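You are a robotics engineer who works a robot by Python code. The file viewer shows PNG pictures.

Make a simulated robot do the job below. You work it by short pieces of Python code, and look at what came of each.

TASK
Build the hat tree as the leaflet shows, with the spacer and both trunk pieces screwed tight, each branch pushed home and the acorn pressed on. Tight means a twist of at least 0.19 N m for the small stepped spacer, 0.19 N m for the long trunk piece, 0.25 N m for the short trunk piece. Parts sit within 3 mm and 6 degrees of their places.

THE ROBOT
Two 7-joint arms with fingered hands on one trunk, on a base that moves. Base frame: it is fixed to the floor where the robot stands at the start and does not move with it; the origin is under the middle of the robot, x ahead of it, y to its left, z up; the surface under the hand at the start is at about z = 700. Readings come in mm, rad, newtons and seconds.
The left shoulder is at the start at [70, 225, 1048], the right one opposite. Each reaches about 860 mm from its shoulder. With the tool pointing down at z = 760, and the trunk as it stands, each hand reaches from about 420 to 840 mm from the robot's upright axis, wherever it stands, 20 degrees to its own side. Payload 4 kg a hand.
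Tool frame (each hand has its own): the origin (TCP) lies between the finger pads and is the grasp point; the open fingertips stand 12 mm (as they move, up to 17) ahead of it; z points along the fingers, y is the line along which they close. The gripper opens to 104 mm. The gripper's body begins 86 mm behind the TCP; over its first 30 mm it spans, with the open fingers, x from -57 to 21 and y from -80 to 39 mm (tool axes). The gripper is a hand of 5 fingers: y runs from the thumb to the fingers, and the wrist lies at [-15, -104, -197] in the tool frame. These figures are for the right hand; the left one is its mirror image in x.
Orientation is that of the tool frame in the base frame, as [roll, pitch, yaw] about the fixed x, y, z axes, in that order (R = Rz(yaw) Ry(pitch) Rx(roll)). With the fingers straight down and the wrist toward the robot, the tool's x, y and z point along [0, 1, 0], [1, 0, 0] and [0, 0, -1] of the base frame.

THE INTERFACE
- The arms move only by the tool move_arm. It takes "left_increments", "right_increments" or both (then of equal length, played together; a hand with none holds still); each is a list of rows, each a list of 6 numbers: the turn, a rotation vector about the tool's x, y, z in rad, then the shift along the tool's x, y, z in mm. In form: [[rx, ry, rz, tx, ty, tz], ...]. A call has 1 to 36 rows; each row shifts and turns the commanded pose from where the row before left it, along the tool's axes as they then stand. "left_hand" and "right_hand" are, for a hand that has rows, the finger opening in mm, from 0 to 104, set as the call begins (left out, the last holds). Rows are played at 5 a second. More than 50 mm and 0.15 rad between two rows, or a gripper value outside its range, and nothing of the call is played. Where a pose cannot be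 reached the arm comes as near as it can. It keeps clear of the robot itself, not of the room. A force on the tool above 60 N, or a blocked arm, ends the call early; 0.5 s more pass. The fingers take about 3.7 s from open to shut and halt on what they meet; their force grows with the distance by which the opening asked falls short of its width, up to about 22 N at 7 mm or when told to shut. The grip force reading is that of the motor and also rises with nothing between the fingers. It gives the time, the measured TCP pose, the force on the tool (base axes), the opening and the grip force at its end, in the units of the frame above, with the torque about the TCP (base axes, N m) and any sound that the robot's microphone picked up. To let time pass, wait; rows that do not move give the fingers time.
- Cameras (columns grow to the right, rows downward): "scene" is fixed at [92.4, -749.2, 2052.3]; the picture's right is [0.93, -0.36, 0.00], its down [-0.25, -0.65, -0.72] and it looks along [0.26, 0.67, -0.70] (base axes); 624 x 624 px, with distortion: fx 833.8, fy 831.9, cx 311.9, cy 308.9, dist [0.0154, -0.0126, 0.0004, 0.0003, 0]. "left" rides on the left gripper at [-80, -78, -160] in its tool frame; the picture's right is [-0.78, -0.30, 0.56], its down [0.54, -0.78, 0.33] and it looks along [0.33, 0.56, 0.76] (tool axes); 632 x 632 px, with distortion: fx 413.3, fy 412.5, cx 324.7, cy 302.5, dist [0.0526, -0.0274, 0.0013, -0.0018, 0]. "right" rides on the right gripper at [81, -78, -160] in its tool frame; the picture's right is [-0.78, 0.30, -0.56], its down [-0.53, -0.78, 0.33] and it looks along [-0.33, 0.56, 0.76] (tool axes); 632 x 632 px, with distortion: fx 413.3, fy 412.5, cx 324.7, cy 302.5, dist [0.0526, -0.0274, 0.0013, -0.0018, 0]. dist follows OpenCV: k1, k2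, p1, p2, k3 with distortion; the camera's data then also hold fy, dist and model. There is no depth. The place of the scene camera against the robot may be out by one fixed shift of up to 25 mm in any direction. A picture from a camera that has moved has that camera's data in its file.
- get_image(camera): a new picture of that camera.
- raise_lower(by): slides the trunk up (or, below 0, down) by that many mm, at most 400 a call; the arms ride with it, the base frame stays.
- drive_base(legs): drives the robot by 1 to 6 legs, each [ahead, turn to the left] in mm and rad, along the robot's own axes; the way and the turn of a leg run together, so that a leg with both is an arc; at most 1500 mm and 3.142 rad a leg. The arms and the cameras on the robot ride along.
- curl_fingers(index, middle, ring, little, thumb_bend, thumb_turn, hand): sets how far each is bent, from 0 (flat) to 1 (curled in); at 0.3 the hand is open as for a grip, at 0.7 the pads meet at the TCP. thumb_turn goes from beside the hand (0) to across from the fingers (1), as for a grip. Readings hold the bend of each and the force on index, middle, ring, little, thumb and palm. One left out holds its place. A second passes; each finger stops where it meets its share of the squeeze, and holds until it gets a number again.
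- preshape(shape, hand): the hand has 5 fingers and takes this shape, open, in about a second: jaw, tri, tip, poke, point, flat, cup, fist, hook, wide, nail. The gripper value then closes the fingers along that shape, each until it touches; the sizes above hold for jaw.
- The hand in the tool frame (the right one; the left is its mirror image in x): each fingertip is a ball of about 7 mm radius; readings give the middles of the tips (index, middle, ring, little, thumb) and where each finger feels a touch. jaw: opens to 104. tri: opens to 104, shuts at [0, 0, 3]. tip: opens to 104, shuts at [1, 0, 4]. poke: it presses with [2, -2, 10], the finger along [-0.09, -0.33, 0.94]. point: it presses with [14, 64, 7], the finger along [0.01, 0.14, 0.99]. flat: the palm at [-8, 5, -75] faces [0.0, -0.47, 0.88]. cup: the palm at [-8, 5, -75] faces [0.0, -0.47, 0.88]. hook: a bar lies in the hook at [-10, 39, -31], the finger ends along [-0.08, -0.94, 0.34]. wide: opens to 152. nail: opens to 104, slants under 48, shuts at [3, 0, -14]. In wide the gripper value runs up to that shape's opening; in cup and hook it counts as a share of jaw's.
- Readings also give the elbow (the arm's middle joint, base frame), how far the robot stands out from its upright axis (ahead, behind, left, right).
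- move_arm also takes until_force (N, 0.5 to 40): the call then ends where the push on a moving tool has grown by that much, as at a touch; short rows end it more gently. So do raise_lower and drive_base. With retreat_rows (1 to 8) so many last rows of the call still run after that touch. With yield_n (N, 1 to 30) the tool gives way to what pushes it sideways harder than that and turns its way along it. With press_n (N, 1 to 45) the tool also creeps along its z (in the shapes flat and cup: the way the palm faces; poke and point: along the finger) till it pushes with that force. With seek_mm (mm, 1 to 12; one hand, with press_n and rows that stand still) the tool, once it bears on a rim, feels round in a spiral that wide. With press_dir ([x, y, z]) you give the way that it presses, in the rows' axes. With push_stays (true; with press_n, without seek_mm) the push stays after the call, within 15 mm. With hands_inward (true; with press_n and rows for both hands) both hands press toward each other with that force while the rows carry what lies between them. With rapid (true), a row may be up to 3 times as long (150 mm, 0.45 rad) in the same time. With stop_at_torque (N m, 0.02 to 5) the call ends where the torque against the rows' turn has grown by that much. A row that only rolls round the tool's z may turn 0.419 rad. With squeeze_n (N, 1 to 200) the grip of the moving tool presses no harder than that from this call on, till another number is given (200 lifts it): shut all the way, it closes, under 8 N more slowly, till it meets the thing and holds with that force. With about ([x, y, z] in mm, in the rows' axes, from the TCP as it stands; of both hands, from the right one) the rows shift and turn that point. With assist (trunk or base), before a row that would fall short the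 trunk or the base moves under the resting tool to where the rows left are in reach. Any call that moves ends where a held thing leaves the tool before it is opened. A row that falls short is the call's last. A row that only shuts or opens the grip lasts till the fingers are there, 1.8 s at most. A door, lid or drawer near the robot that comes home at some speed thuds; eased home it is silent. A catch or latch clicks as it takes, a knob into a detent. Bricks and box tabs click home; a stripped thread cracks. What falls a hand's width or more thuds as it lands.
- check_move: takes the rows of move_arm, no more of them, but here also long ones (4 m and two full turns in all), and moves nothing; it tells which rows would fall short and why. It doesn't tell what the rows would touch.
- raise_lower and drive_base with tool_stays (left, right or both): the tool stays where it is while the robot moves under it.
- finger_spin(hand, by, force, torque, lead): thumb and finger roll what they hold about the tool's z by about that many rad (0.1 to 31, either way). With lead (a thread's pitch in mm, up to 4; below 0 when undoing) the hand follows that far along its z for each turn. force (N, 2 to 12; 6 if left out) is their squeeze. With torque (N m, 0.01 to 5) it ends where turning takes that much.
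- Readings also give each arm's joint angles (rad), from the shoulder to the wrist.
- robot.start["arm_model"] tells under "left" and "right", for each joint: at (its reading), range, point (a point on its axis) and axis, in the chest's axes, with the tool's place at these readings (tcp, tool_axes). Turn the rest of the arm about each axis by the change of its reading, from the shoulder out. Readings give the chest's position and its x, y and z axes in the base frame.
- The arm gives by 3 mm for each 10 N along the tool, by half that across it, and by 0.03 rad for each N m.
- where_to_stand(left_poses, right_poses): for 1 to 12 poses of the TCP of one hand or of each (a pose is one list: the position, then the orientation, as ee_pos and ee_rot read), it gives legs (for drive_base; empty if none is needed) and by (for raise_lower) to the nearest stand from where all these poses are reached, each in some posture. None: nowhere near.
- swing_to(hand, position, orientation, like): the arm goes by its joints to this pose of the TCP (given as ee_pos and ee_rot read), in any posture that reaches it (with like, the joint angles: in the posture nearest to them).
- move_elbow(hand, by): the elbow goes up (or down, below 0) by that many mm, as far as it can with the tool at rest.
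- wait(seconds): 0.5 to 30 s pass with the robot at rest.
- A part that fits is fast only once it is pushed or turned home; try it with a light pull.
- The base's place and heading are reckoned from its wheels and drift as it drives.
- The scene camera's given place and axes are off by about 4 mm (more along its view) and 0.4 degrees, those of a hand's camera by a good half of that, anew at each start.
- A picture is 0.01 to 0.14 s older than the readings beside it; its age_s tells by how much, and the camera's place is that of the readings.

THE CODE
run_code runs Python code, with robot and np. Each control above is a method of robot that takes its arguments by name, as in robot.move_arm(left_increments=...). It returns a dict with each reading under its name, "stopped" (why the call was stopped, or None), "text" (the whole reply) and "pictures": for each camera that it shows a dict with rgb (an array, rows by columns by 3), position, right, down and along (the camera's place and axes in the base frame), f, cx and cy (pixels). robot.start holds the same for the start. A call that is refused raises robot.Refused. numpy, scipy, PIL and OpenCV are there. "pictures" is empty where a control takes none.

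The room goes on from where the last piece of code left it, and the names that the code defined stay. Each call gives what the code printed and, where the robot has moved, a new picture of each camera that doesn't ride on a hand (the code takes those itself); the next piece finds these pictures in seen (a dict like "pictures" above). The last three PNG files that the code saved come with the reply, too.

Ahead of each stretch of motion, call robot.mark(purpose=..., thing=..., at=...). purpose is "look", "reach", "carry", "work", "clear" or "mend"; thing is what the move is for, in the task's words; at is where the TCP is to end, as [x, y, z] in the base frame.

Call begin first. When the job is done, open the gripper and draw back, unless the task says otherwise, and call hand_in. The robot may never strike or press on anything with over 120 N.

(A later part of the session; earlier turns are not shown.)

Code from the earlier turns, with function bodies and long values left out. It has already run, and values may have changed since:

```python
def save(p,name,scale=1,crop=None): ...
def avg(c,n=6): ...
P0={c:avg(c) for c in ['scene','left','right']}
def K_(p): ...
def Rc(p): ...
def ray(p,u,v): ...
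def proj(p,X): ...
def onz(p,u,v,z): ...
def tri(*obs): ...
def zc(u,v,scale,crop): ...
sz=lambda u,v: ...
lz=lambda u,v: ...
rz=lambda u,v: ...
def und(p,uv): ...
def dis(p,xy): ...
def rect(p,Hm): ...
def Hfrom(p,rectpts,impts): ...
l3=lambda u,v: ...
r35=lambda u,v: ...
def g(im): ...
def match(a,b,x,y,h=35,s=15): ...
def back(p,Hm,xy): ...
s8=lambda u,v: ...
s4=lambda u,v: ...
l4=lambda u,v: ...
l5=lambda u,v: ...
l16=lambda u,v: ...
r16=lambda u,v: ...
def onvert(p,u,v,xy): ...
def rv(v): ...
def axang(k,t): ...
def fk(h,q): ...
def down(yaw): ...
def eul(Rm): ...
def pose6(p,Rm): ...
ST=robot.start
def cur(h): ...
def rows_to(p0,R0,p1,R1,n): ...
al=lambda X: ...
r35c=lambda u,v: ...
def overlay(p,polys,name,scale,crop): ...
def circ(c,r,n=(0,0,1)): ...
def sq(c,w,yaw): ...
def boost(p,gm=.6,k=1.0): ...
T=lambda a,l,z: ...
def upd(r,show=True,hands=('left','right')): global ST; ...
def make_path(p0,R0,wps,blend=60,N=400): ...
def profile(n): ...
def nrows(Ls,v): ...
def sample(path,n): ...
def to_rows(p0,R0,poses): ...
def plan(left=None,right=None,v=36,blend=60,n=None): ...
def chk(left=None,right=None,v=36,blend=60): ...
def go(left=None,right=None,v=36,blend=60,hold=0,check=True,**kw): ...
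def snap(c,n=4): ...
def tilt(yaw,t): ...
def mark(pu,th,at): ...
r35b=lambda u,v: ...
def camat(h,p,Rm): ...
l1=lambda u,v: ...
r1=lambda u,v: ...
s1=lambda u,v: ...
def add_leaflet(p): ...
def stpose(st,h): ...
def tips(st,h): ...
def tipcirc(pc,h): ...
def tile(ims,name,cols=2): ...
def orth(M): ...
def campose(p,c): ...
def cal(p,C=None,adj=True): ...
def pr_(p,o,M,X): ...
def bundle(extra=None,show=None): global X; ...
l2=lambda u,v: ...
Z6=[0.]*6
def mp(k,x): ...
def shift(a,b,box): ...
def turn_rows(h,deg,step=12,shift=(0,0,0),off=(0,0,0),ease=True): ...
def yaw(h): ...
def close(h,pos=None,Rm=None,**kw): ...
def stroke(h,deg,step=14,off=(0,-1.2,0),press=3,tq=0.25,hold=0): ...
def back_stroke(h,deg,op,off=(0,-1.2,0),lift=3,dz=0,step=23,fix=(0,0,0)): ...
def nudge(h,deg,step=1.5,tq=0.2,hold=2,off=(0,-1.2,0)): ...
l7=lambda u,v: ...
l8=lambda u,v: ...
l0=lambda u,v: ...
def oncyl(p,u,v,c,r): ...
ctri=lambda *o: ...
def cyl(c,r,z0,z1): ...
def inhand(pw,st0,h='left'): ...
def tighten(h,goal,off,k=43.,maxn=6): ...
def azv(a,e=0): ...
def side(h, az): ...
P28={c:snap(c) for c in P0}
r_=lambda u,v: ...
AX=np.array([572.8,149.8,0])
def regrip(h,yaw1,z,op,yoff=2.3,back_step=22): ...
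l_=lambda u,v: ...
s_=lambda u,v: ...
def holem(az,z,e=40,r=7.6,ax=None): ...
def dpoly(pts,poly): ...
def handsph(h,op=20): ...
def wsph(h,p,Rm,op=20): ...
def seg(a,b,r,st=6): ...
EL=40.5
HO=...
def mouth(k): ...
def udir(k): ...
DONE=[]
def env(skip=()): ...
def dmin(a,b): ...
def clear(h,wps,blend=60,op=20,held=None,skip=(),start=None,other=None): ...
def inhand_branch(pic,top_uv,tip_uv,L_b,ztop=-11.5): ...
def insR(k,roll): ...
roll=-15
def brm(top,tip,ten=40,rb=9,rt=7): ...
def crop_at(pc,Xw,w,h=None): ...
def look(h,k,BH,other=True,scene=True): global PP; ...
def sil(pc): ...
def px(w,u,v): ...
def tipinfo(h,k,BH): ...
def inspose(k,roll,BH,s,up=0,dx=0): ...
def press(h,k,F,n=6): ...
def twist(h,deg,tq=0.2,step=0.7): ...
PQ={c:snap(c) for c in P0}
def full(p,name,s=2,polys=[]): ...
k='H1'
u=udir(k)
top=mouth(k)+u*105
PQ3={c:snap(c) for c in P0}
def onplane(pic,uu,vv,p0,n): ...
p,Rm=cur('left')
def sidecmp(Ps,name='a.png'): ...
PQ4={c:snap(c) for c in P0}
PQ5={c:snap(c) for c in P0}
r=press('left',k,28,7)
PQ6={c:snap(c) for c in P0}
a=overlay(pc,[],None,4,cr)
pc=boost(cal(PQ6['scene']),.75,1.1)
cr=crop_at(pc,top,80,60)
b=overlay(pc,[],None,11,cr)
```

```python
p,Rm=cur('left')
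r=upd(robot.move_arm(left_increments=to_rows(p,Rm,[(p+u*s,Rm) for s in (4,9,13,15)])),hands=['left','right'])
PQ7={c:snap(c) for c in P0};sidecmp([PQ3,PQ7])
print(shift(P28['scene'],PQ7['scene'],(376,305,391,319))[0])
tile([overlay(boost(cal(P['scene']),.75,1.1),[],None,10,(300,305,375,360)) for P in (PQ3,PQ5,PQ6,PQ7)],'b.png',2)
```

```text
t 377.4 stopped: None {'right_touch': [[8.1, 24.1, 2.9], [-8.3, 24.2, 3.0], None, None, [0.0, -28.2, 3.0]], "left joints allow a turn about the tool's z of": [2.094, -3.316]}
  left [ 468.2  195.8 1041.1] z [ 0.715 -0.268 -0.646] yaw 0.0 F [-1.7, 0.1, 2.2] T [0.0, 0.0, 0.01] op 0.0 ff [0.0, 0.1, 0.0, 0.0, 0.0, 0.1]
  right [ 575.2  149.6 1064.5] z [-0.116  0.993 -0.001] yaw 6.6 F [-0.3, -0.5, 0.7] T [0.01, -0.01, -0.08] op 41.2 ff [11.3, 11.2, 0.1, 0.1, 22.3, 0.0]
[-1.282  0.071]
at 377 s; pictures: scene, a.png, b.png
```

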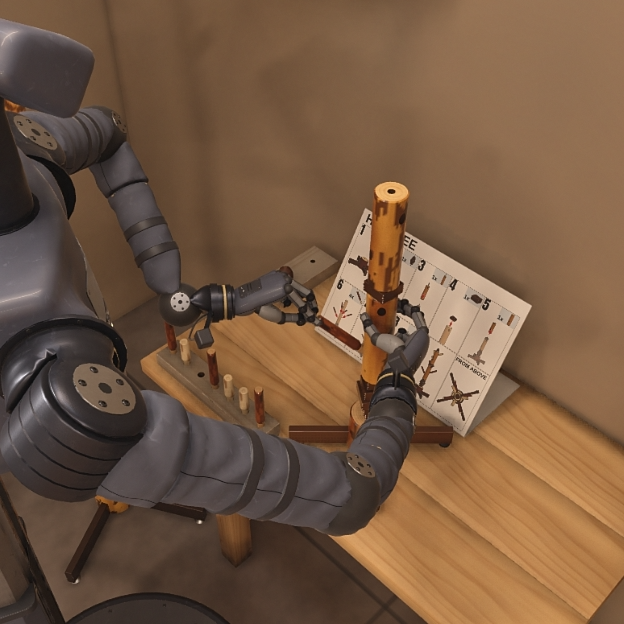

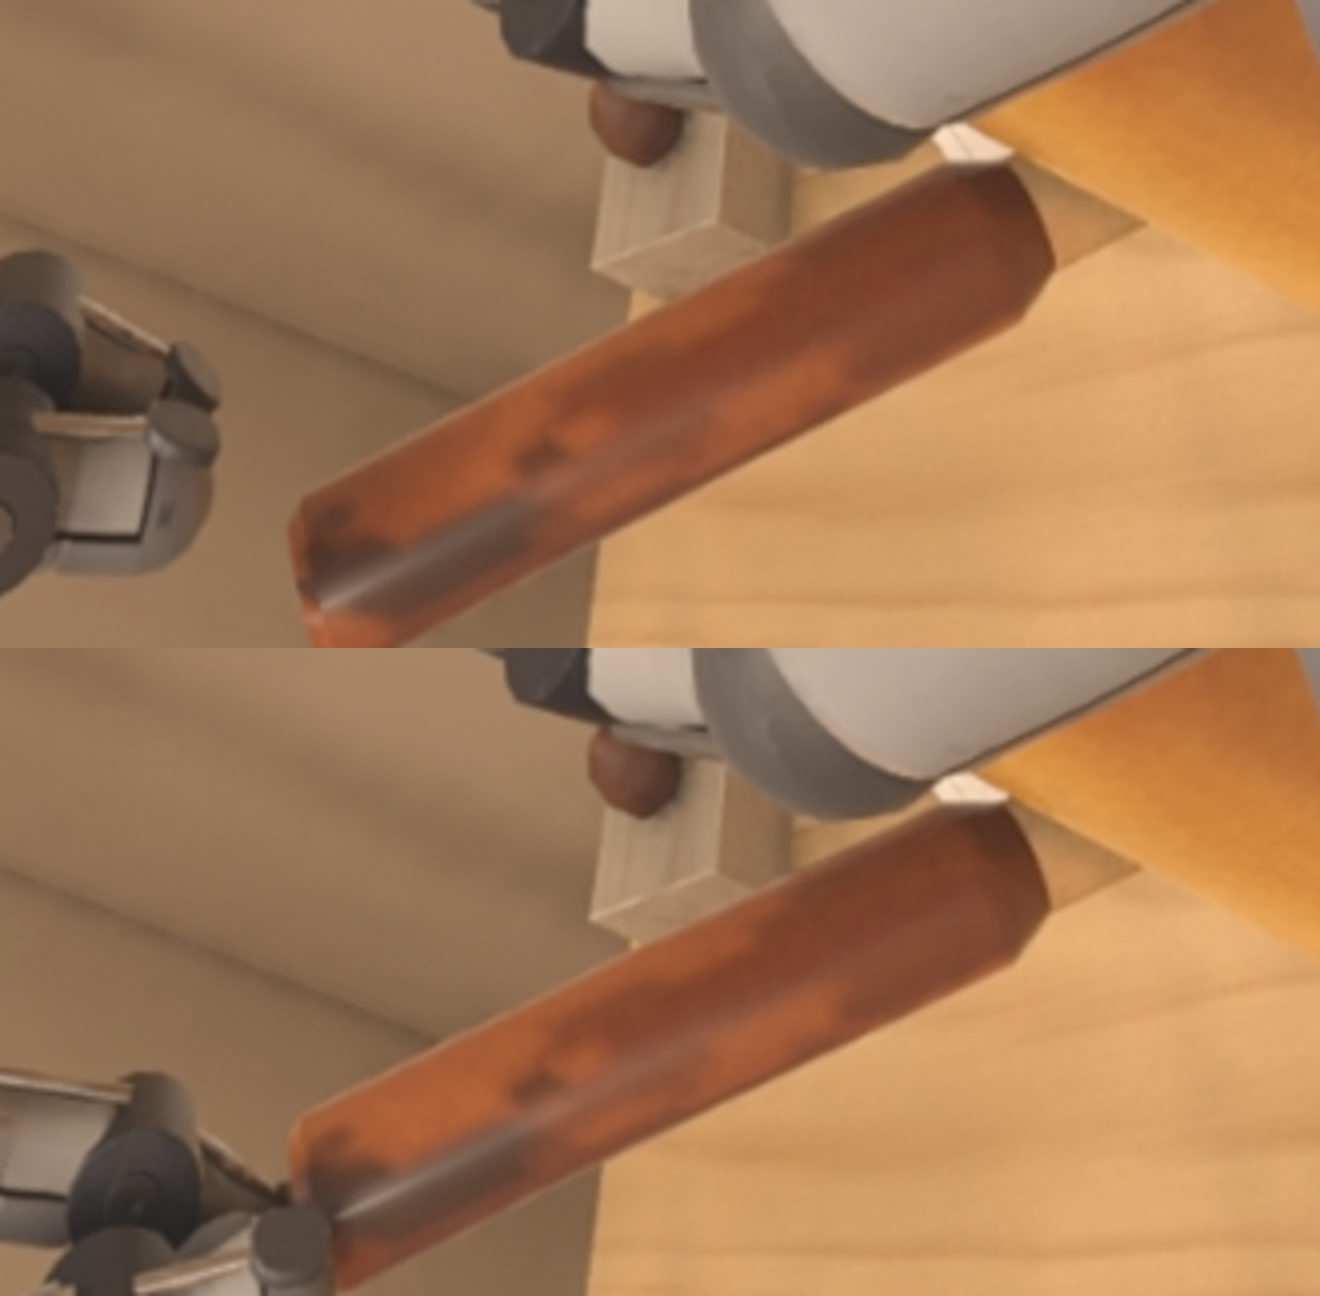

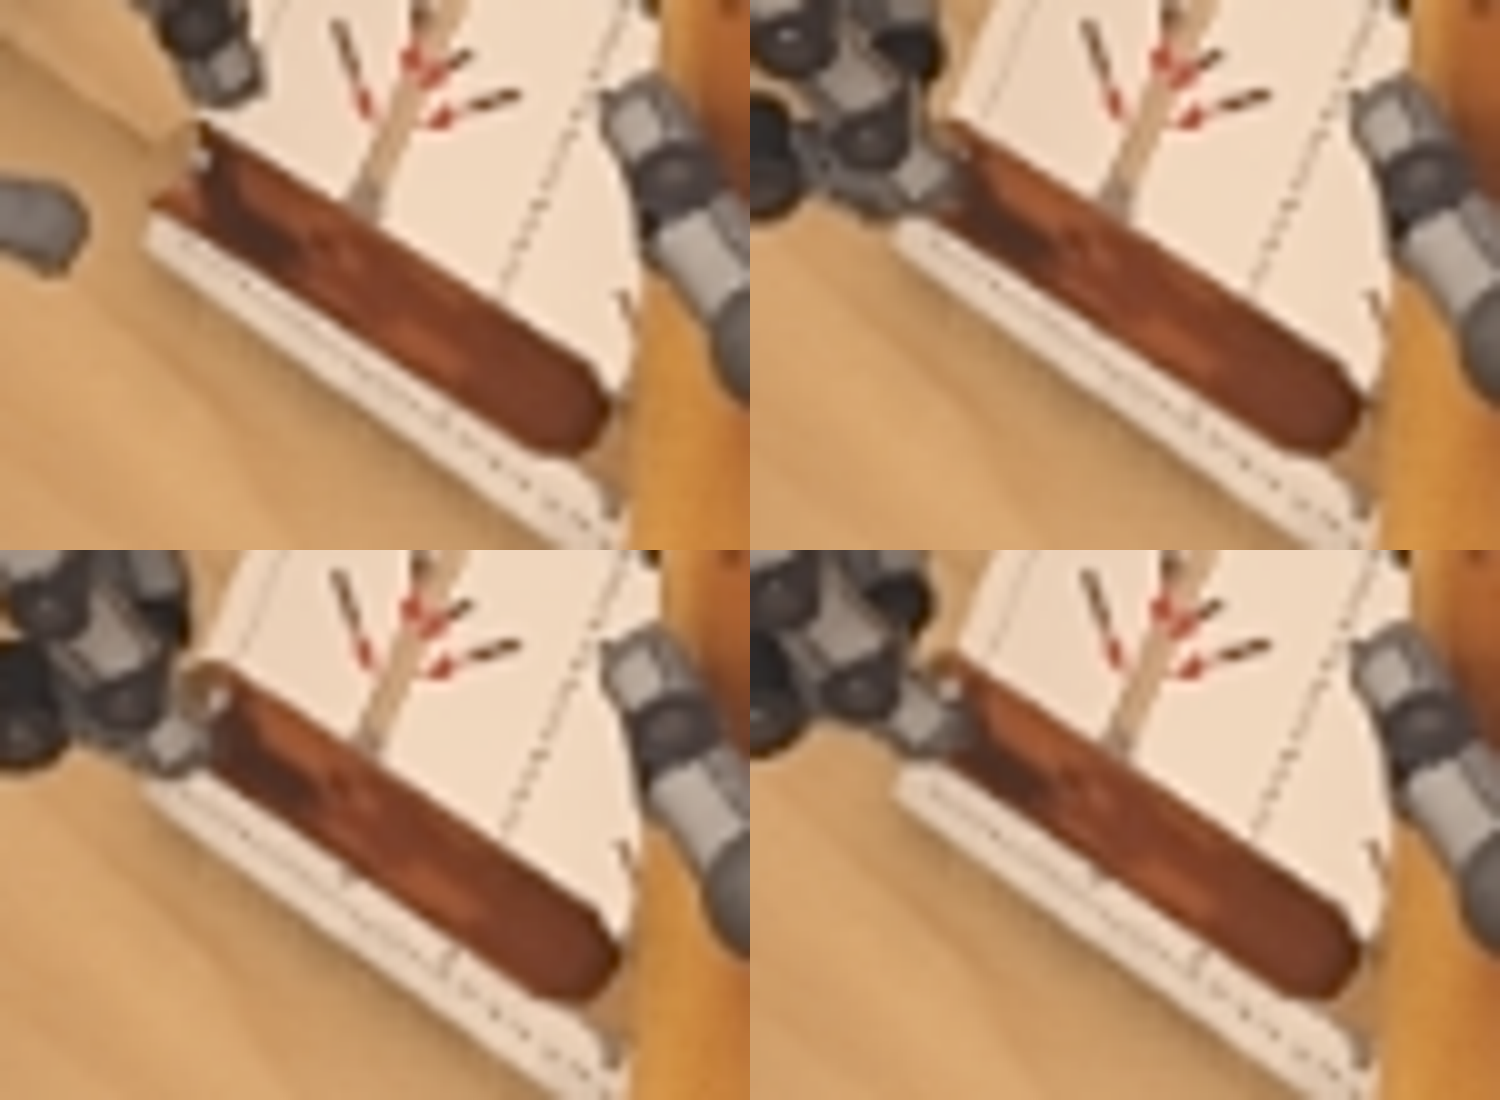

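```python
p,Rm=cur('left')
r=upd(robot.move_arm(left_increments=to_rows(p,Rm,[(p+u*5,Rm)])),hands=['left'])
r=upd(robot.move_arm(left_increments=[Z6],left_hand=30),hands=['left','right'])
PQ8={c:snap(c) for c in P0};sidecmp([PQ3,PQ8])
print(shift(P28['scene'],PQ8['scene'],(376,305,391,319))[0])
for bx in [(284,420,304,445),(436,420,460,450)]: print(shift(P28['scene'],PQ8['scene'],bx)[0],shift(PQ['scene'],PQ8['scene'],bx)[0])
tile([overlay(boost(cal(P['scene']),.75,1.1),[],None,10,(300,305,375,360)) for P in (PQ3,PQ6,PQ7,PQ8)],'b.png',2)
pc=boost(cal(PQ8['left']),.75,1.1);cr=crop_at(pc,top,230,180);print(cr)
overlay(pc,[top,cur('left')[0]]+brm(top,top-u*135),'c.png',5,cr)
```

```text
t 378.1 stopped: None {'right_touch': [[8.6, 22.9, 2.6], [-7.7, 22.8, 2.9], None, None, [1.0, -29.0, 2.8]], "left joints allow a turn about the tool's z of": [2.094, -3.316]}
  left [ 463.8  196.5 1045.2] z [ 0.714 -0.268 -0.647] yaw 0.1 F [-0.6, 0.3, -0.4] T [-0.02, 0.01, -0.02] op 0.0 ff [0.0, 0.0, 0.0, 0.0, 0.1, 0.0]
t 379.4 stopped: None {'left_mean force': [-0.18, 0.16, 0.04], 'right_mean force': [-0.04, 0.41, 0.05], 'right_touch': [[8.3, 23.4, 3.2], [-8.2, 23.8, 3.7], None, None, [-0.1, -28.4, 2.7]], "left joints allow a turn about the tool's z of": [2.094, -3.316]}
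  left [ 463.8  196.5 1045. ] z [ 0.714 -0.268 -0.647] yaw 0.1 F [-0.3, 0.2, -0.3] T [0.02, -0.01, 0.01] op 31.1 ff [0.0, 0.0, 0.0, 0.0, 0.0, 0.1]
  right [ 575.3  149.6 1064.5] z [-0.116  0.993 -0.001] yaw 6.6 F [0.7, 0.6, 0.9] T [0.02, 0.01, -0.06] op 41.1 ff [11.2, 11.2, 0.1, 0.1, 22.3, 0.0]
[-1.265  0.081]
[ 5.511 -1.067] [ 0.233 -0.039]
[0.022 0.067] [ 0.022 -0.028]
(232, 287, 462, 467)
at 379 s; pictures: scene, a.png, b.png, c.png
```

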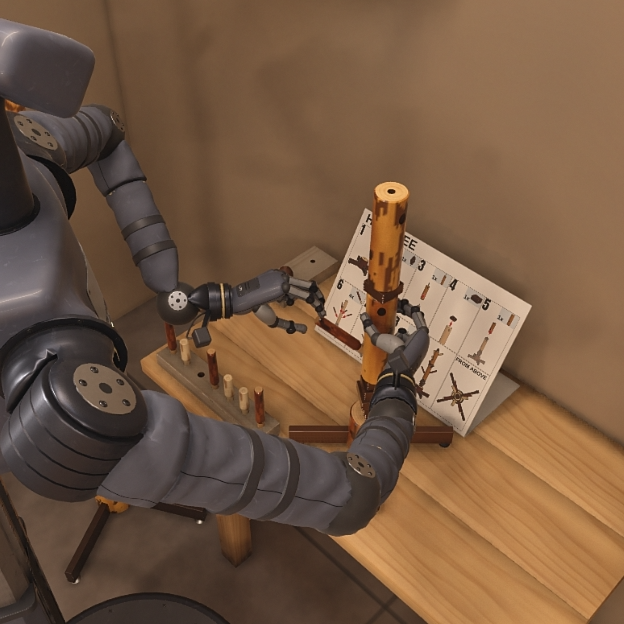

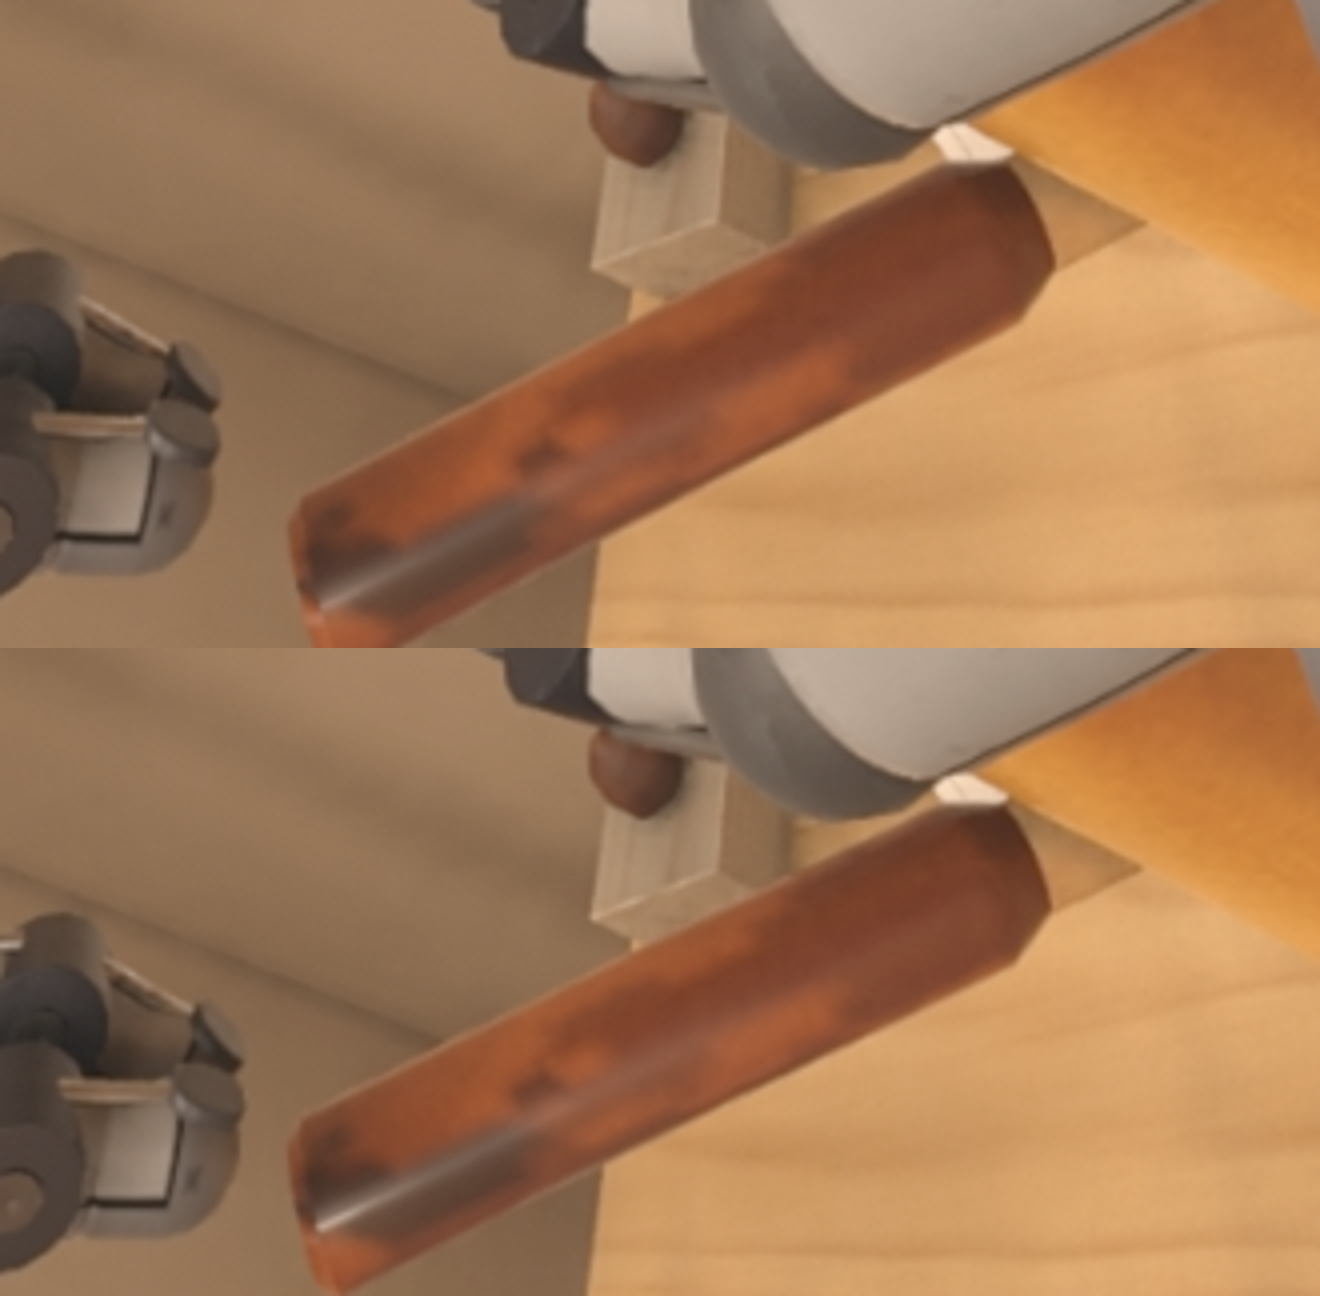

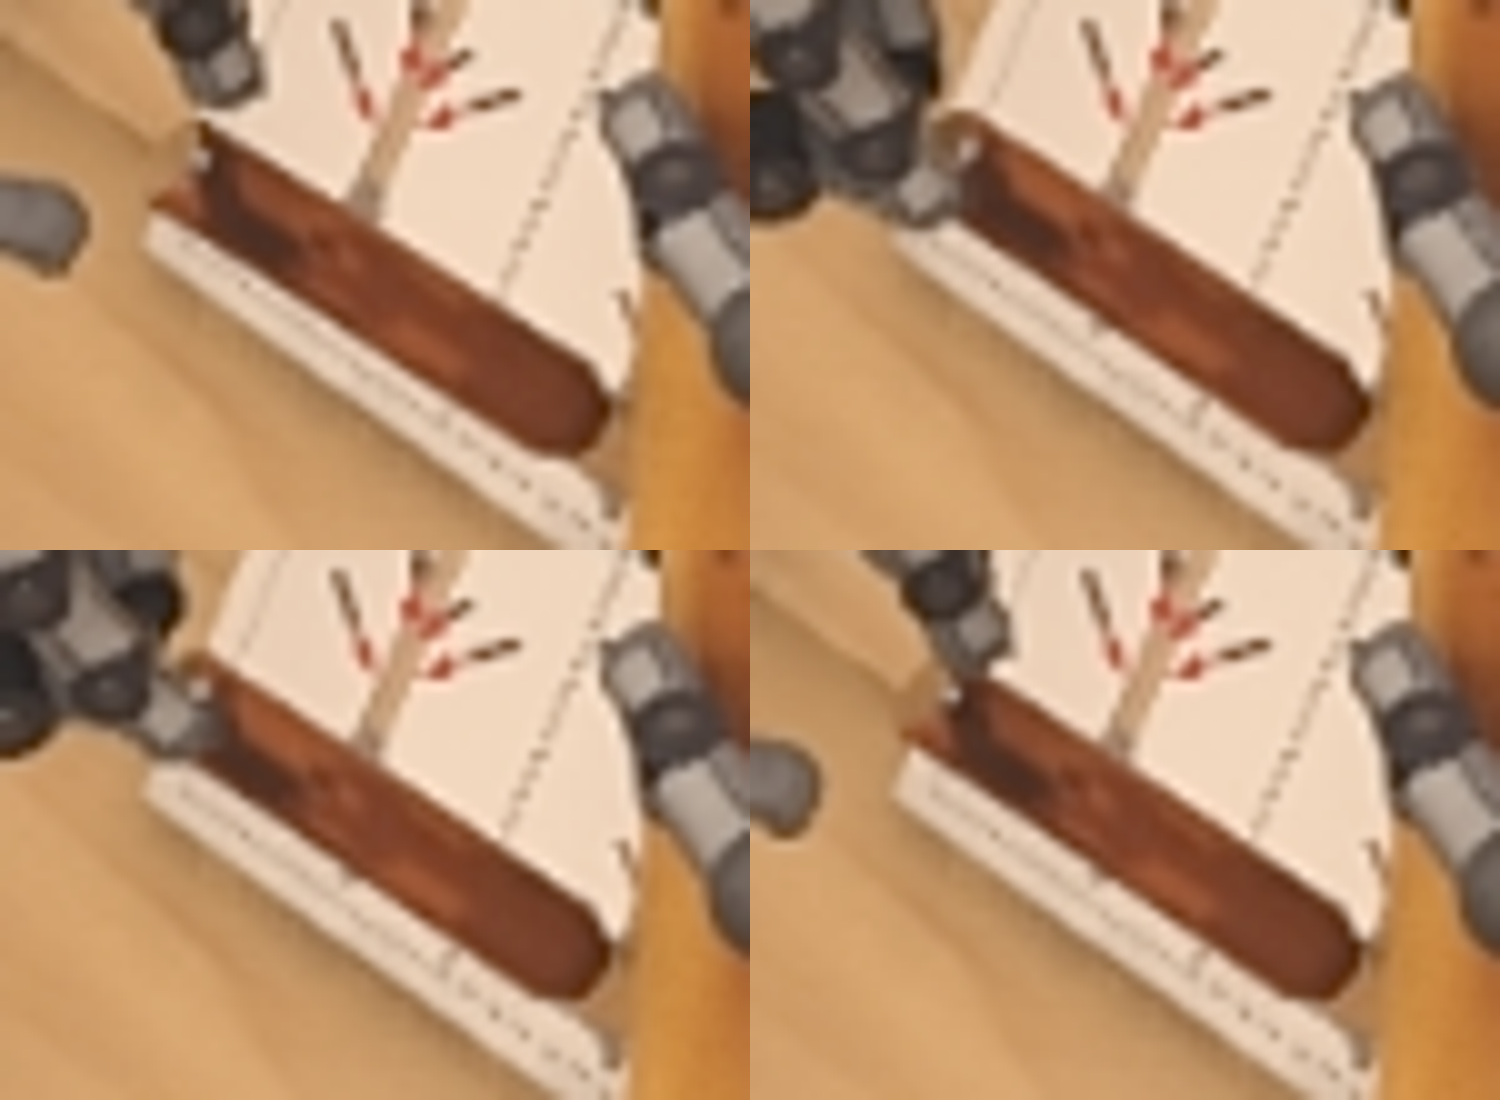

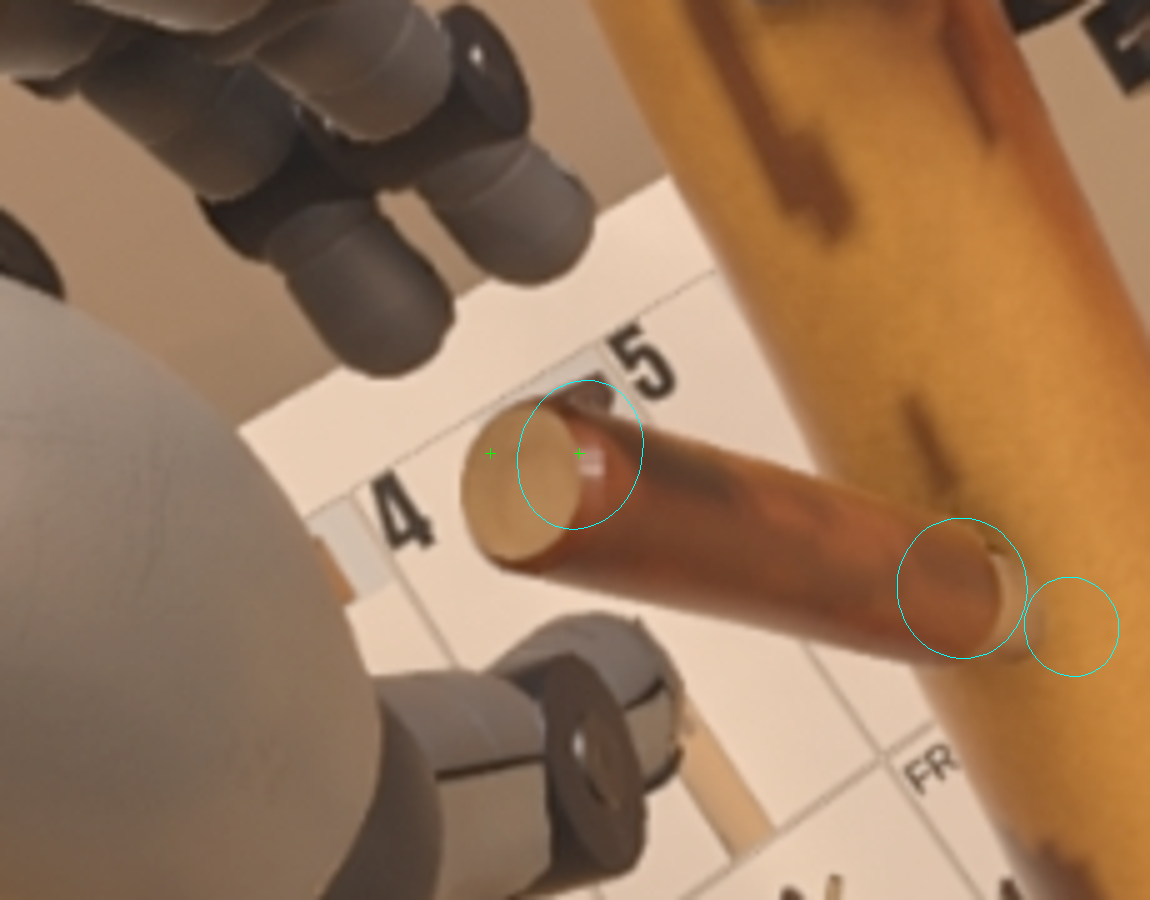

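```python
p,Rm=cur('left')
q=onplane(PQ8['left'],232+521/5-.4,287+482/5-.4,mouth(k)+u*106.3,u);print(q,Rm.T@(q-p))
az=np.degrees(np.arctan2(*(q-AX)[[1,0]]));print('az of the end',az)
HO['H1'][0]=154.3;u=udir(k)
R2=insR(k,roll)
mark('work','dark branch',q-u*6)
go(left=[(q+u*10,R2),(q-u*6,R2)],v=7,blend=4)
close('left',squeeze_n=9)
r=upd(robot.move_arm(left_increments=[Z6]*2),hands=['left','right']);print(ST['left_mean force'],ST['left_fingertips'])
PQ9={c:snap(c) for c in P0}
p,Rm=cur('left')
r=upd(robot.move_arm(left_increments=to_rows(p,Rm,[(p+u*s,Rm) for s in (1,2)])+[Z6]*3),hands=['left'])
print(ST['left_mean force'],np.array(ST['left_mean force'])@u)
PQ10={c:snap(c) for c in P0};sidecmp([PQ9,PQ10])
```

```text
[ 475.761  197.345 1037.107] [ 4.612  2.193 13.416]
az of the end 153.89691913288854
8 rows: every row is in reach
t 381.3 stopped: None {'right_touch': [[8.6, 22.8, 3.0], [-8.2, 23.2, 3.2], None, None, [-0.4, -27.6, 3.6]], "left joints allow a turn about the tool's z of": [2.094, -3.491]}
  left [ 480.4  196.9 1033.7] z [ 0.689 -0.33  -0.646] yaw -2.8 F [-0.1, 0.4, 0.8] T [0.02, -0.01, 0.03] op 31.0 ff [0.0, 0.0, 0.1, 0.0, 0.1, 0.0]
t 383.0 stopped: None {'left_mean force': [-0.07, -0.06, 0.24], 'left_touch': [[-5.0, 7.7, 4.3], [6.4, 8.6, 4.3], None, None, [1.6, -7.7, 2.9]], 'right_mean force': [-0.25, 0.46, 0.16], 'right_touch': [[9.5, 23.1, 3.1], [-7.5, 22.8, 2.7], None, None, [-0.3, -27.5, 2.9]], "left joints allow a turn about the tool's z of": [2.094, -3.491]}
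  left [ 480.3  197.1 1033.6] z [ 0.688 -0.329 -0.647] yaw -3.0 F [-0.6, 0.3, -0.7] T [0.0, -0.01, 0.0] op 11.2 ff [2.6, 3.1, 0.0, 0.0, 5.7, 0.1]
t 383.6 stopped: None {'left_mean force': [0.02, -0.22, -0.31], 'left_touch': [[-5.1, 8.5, 3.2], [5.7, 9.3, 4.3], None, None, [1.5, -6.9, 3.2]], 'right_mean force': [-0.54, 0.47, 0.23], 'right_touch': [[8.7, 24.2, 3.3], [-8.5, 23.2, 2.8], None, None, [-0.5, -28.1, 3.3]], "left joints allow a turn about the tool's z of": [2.094, -3.491]}
  left [ 480.3  197.  1033.6] z [ 0.688 -0.329 -0.647] yaw -3.0 F [-0.6, 0.9, 0.9] T [0.04, 0.0, -0.02] op 11.2 ff [2.6, 3.1, 0.0, 0.0, 5.7, 0.1]
  right [ 575.3  149.6 1064.4] z [-0.116  0.993 -0.001] yaw 6.6 F [-0.2, 0.4, 0.2] T [0.03, 0.0, -0.03] op 41.1 ff [11.2, 10.8, 0.0, 0.0, 22.2, 0.0]
[0.02, -0.22, -0.31] [[-8.6, 12.0, 4.6], [9.3, 13.6, 3.6], [24.2, -6.2, -63.7], [36.8, -7.0, -68.8], [-0.7, -12.9, 2.5]]
t 384.7 stopped: None {'left_mean force': [-0.05, 0.12, -0.21], 'left_touch': [[-5.2, 7.2, 4.3], [6.2, 8.8, 4.4], None, None, [1.1, -6.8, 3.1]], 'right_mean force': [-0.22, 0.37, 0.01], 'right_touch': [[8.7, 22.7, 2.8], [-7.4, 22.9, 2.7], None, None, [-0.2, -28.5, 3.0]], "left joints allow a turn about the tool's z of": [2.094, -3.491]}
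  left [ 479.1  195.9 1034.8] z [ 0.688 -0.329 -0.647] yaw -3.0 F [-0.2, -0.4, 1.2] T [-0.02, -0.02, 0.01] op 11.2 ff [2.6, 3.1, 0.0, 0.0, 5.6, 0.1]
[-0.05, 0.12, -0.21] -0.0625540384305753
at 385 s; pictures: scene, a.png
```

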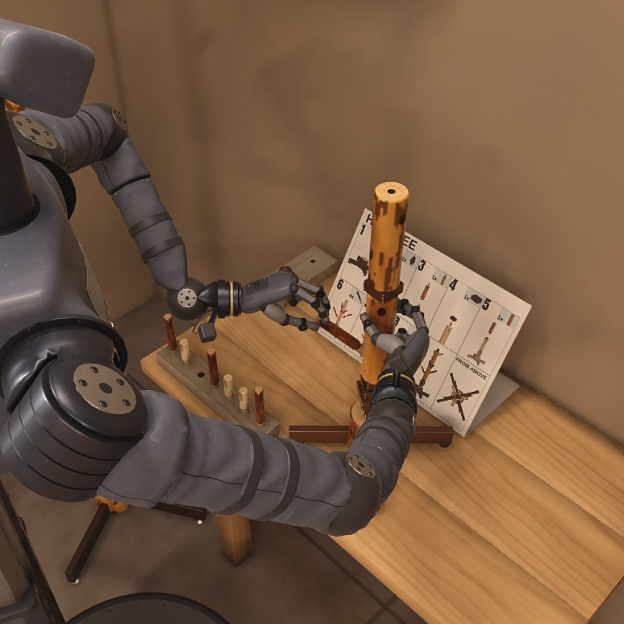

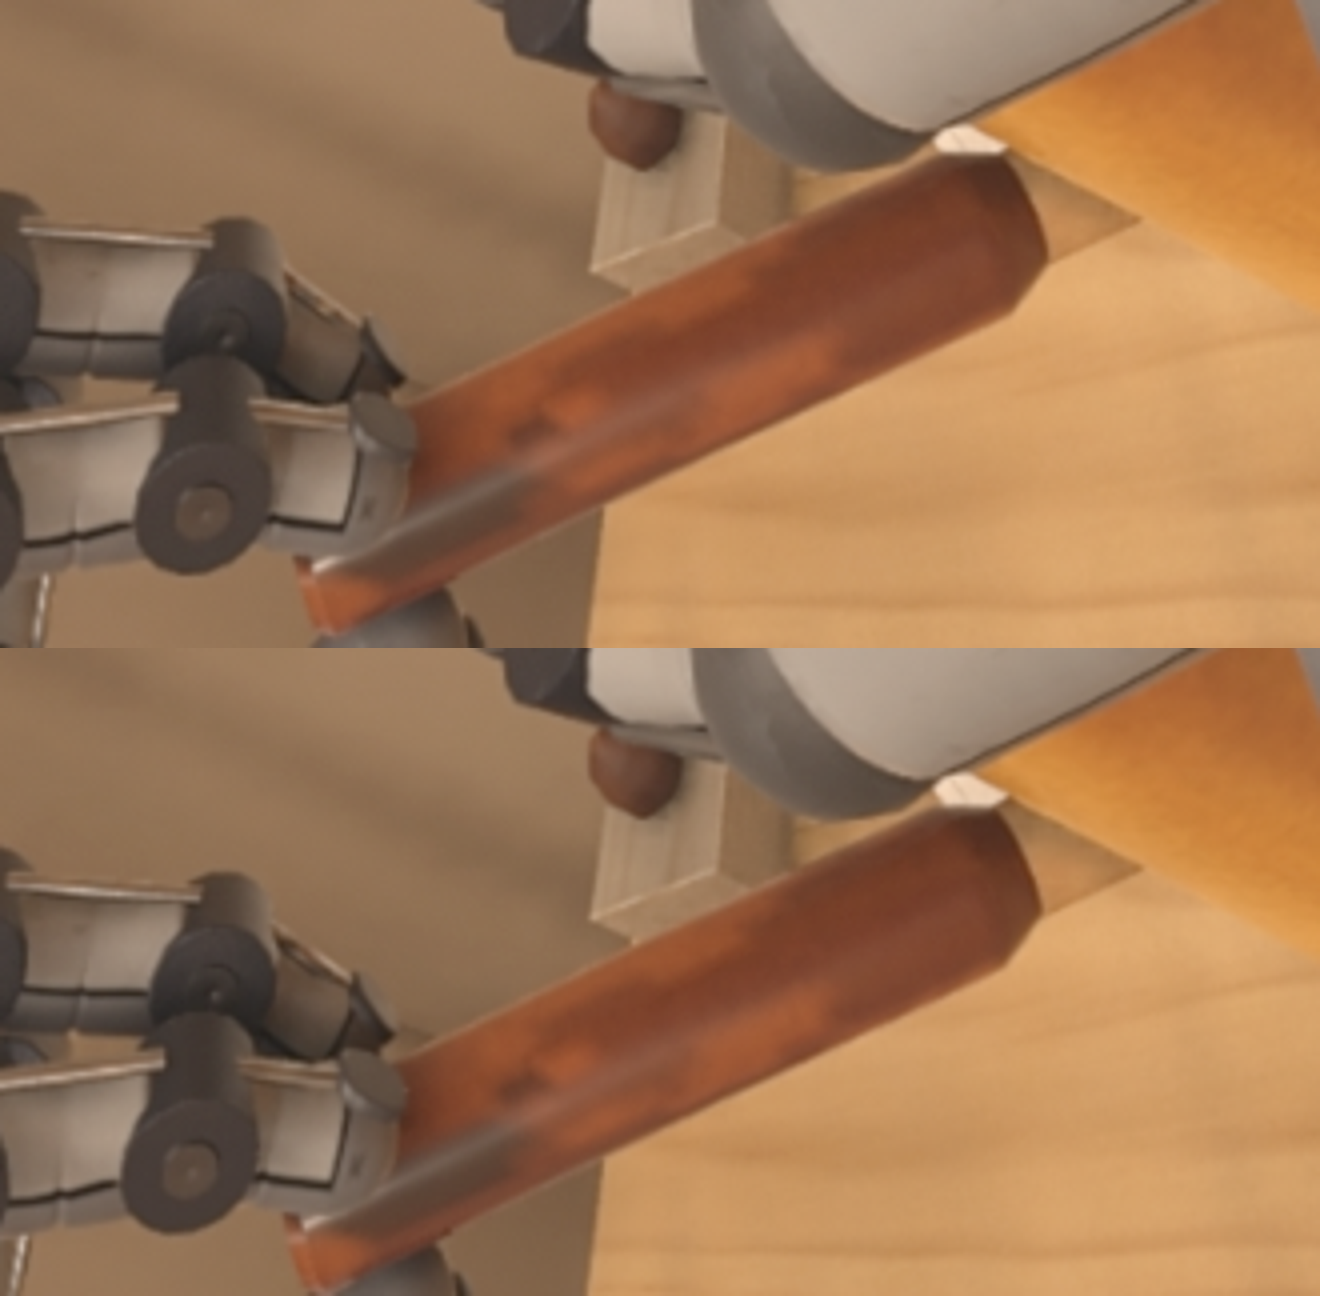

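```python
p,Rm=cur('left')
mark('work','dark branch',p-u*3)
r=upd(robot.move_arm(left_increments=to_rows(p,Rm,[(p-u*s,Rm) for s in (2,3.5,4.5)])+[Z6]*2),hands=['left'])
print(ST['left_mean force'],np.array(ST['left_mean force'])@u)
mark('clear','dark branch',p+u*30)
r=upd(robot.move_arm(left_increments=[Z6],left_hand=36),hands=['left','right'])
DONE.append('H1')
PR={c:snap(c) for c in P0};sidecmp([PQ8,PR])
print(shift(P28['scene'],PR['scene'],(376,305,391,319))[0])
for kk in ('H2','H3','H4','S1','S2','S3'): HO[kk][0]-=2.7
ims=[]
for c,kk,w in (('right','H4',80),('left','S1',80),('scene','S3',30),('scene','H4',30),('scene','S1',30),('left','H4',80)):
    pc=boost(cal(PR[c]),.75,1.1);cr=crop_at(pc,mouth(kk),w);print(c,kk,cr);ims.append(overlay(pc,[holem(*HO[kk][:2],EL,7.25)],None,480/w,cr))
tile(ims,'b.png',3)
```

```text
t 385.9 stopped: None {'left_mean force': [-2.64, 1.76, 3.27], 'left_touch': [[-5.1, 8.2, 3.8], [6.4, 8.8, 4.5], None, None, [1.0, -7.0, 3.4]], 'right_mean force': [1.0, 0.37, -0.1], 'right_touch': [[9.0, 23.5, 3.7], [-8.5, 23.3, 3.2], None, None, [0.1, -28.0, 3.8]], "left joints allow a turn about the tool's z of": [2.094, -3.491]}
  left [ 479.6  194.  1033.5] z [ 0.69  -0.332 -0.643] yaw -2.9 F [-3.2, 1.5, 2.3] T [0.03, -0.04, 0.0] op 11.2 ff [3.9, 5.9, 0.1, 0.0, 8.8, 0.0]
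[-2.64, 1.76, 3.27] 4.512954022907092
t 388.4 stopped: None {'left_mean force': [-0.12, 0.04, 0.12], 'right_mean force': [-0.24, 0.35, -0.16], 'right_touch': [[9.1, 22.2, 3.0], [-7.9, 22.6, 2.4], None, None, [0.0, -28.1, 2.7]], "left joints allow a turn about the tool's z of": [2.094, -3.491]}
  left [ 479.7  194.4 1033.5] z [ 0.688 -0.331 -0.646] yaw -3.0 F [0.8, 0.1, 0.1] T [-0.04, 0.04, 0.04] op 35.3 ff [0.0, 0.0, 0.0, 0.1, 0.0, 0.1]
  right [ 575.3  149.5 1064.2] z [-0.116  0.993 -0.001] yaw 6.6 F [-1.7, 0.2, 0.4] T [0.02, 0.06, -0.04] op 41.0 ff [11.4, 10.3, 0.0, 0.0, 22.1, 0.0]
[-1.249  0.085]
right H4 (248, 338, 328, 418)
left S1 (229, 16, 309, 96)
scene S3 (386, 203, 416, 233)
scene H4 (366, 295, 396, 325)
scene S1 (355, 239, 385, 269)
left H4 (343, 171, 423, 251)
at 388 s; pictures: scene, a.png, b.png
```

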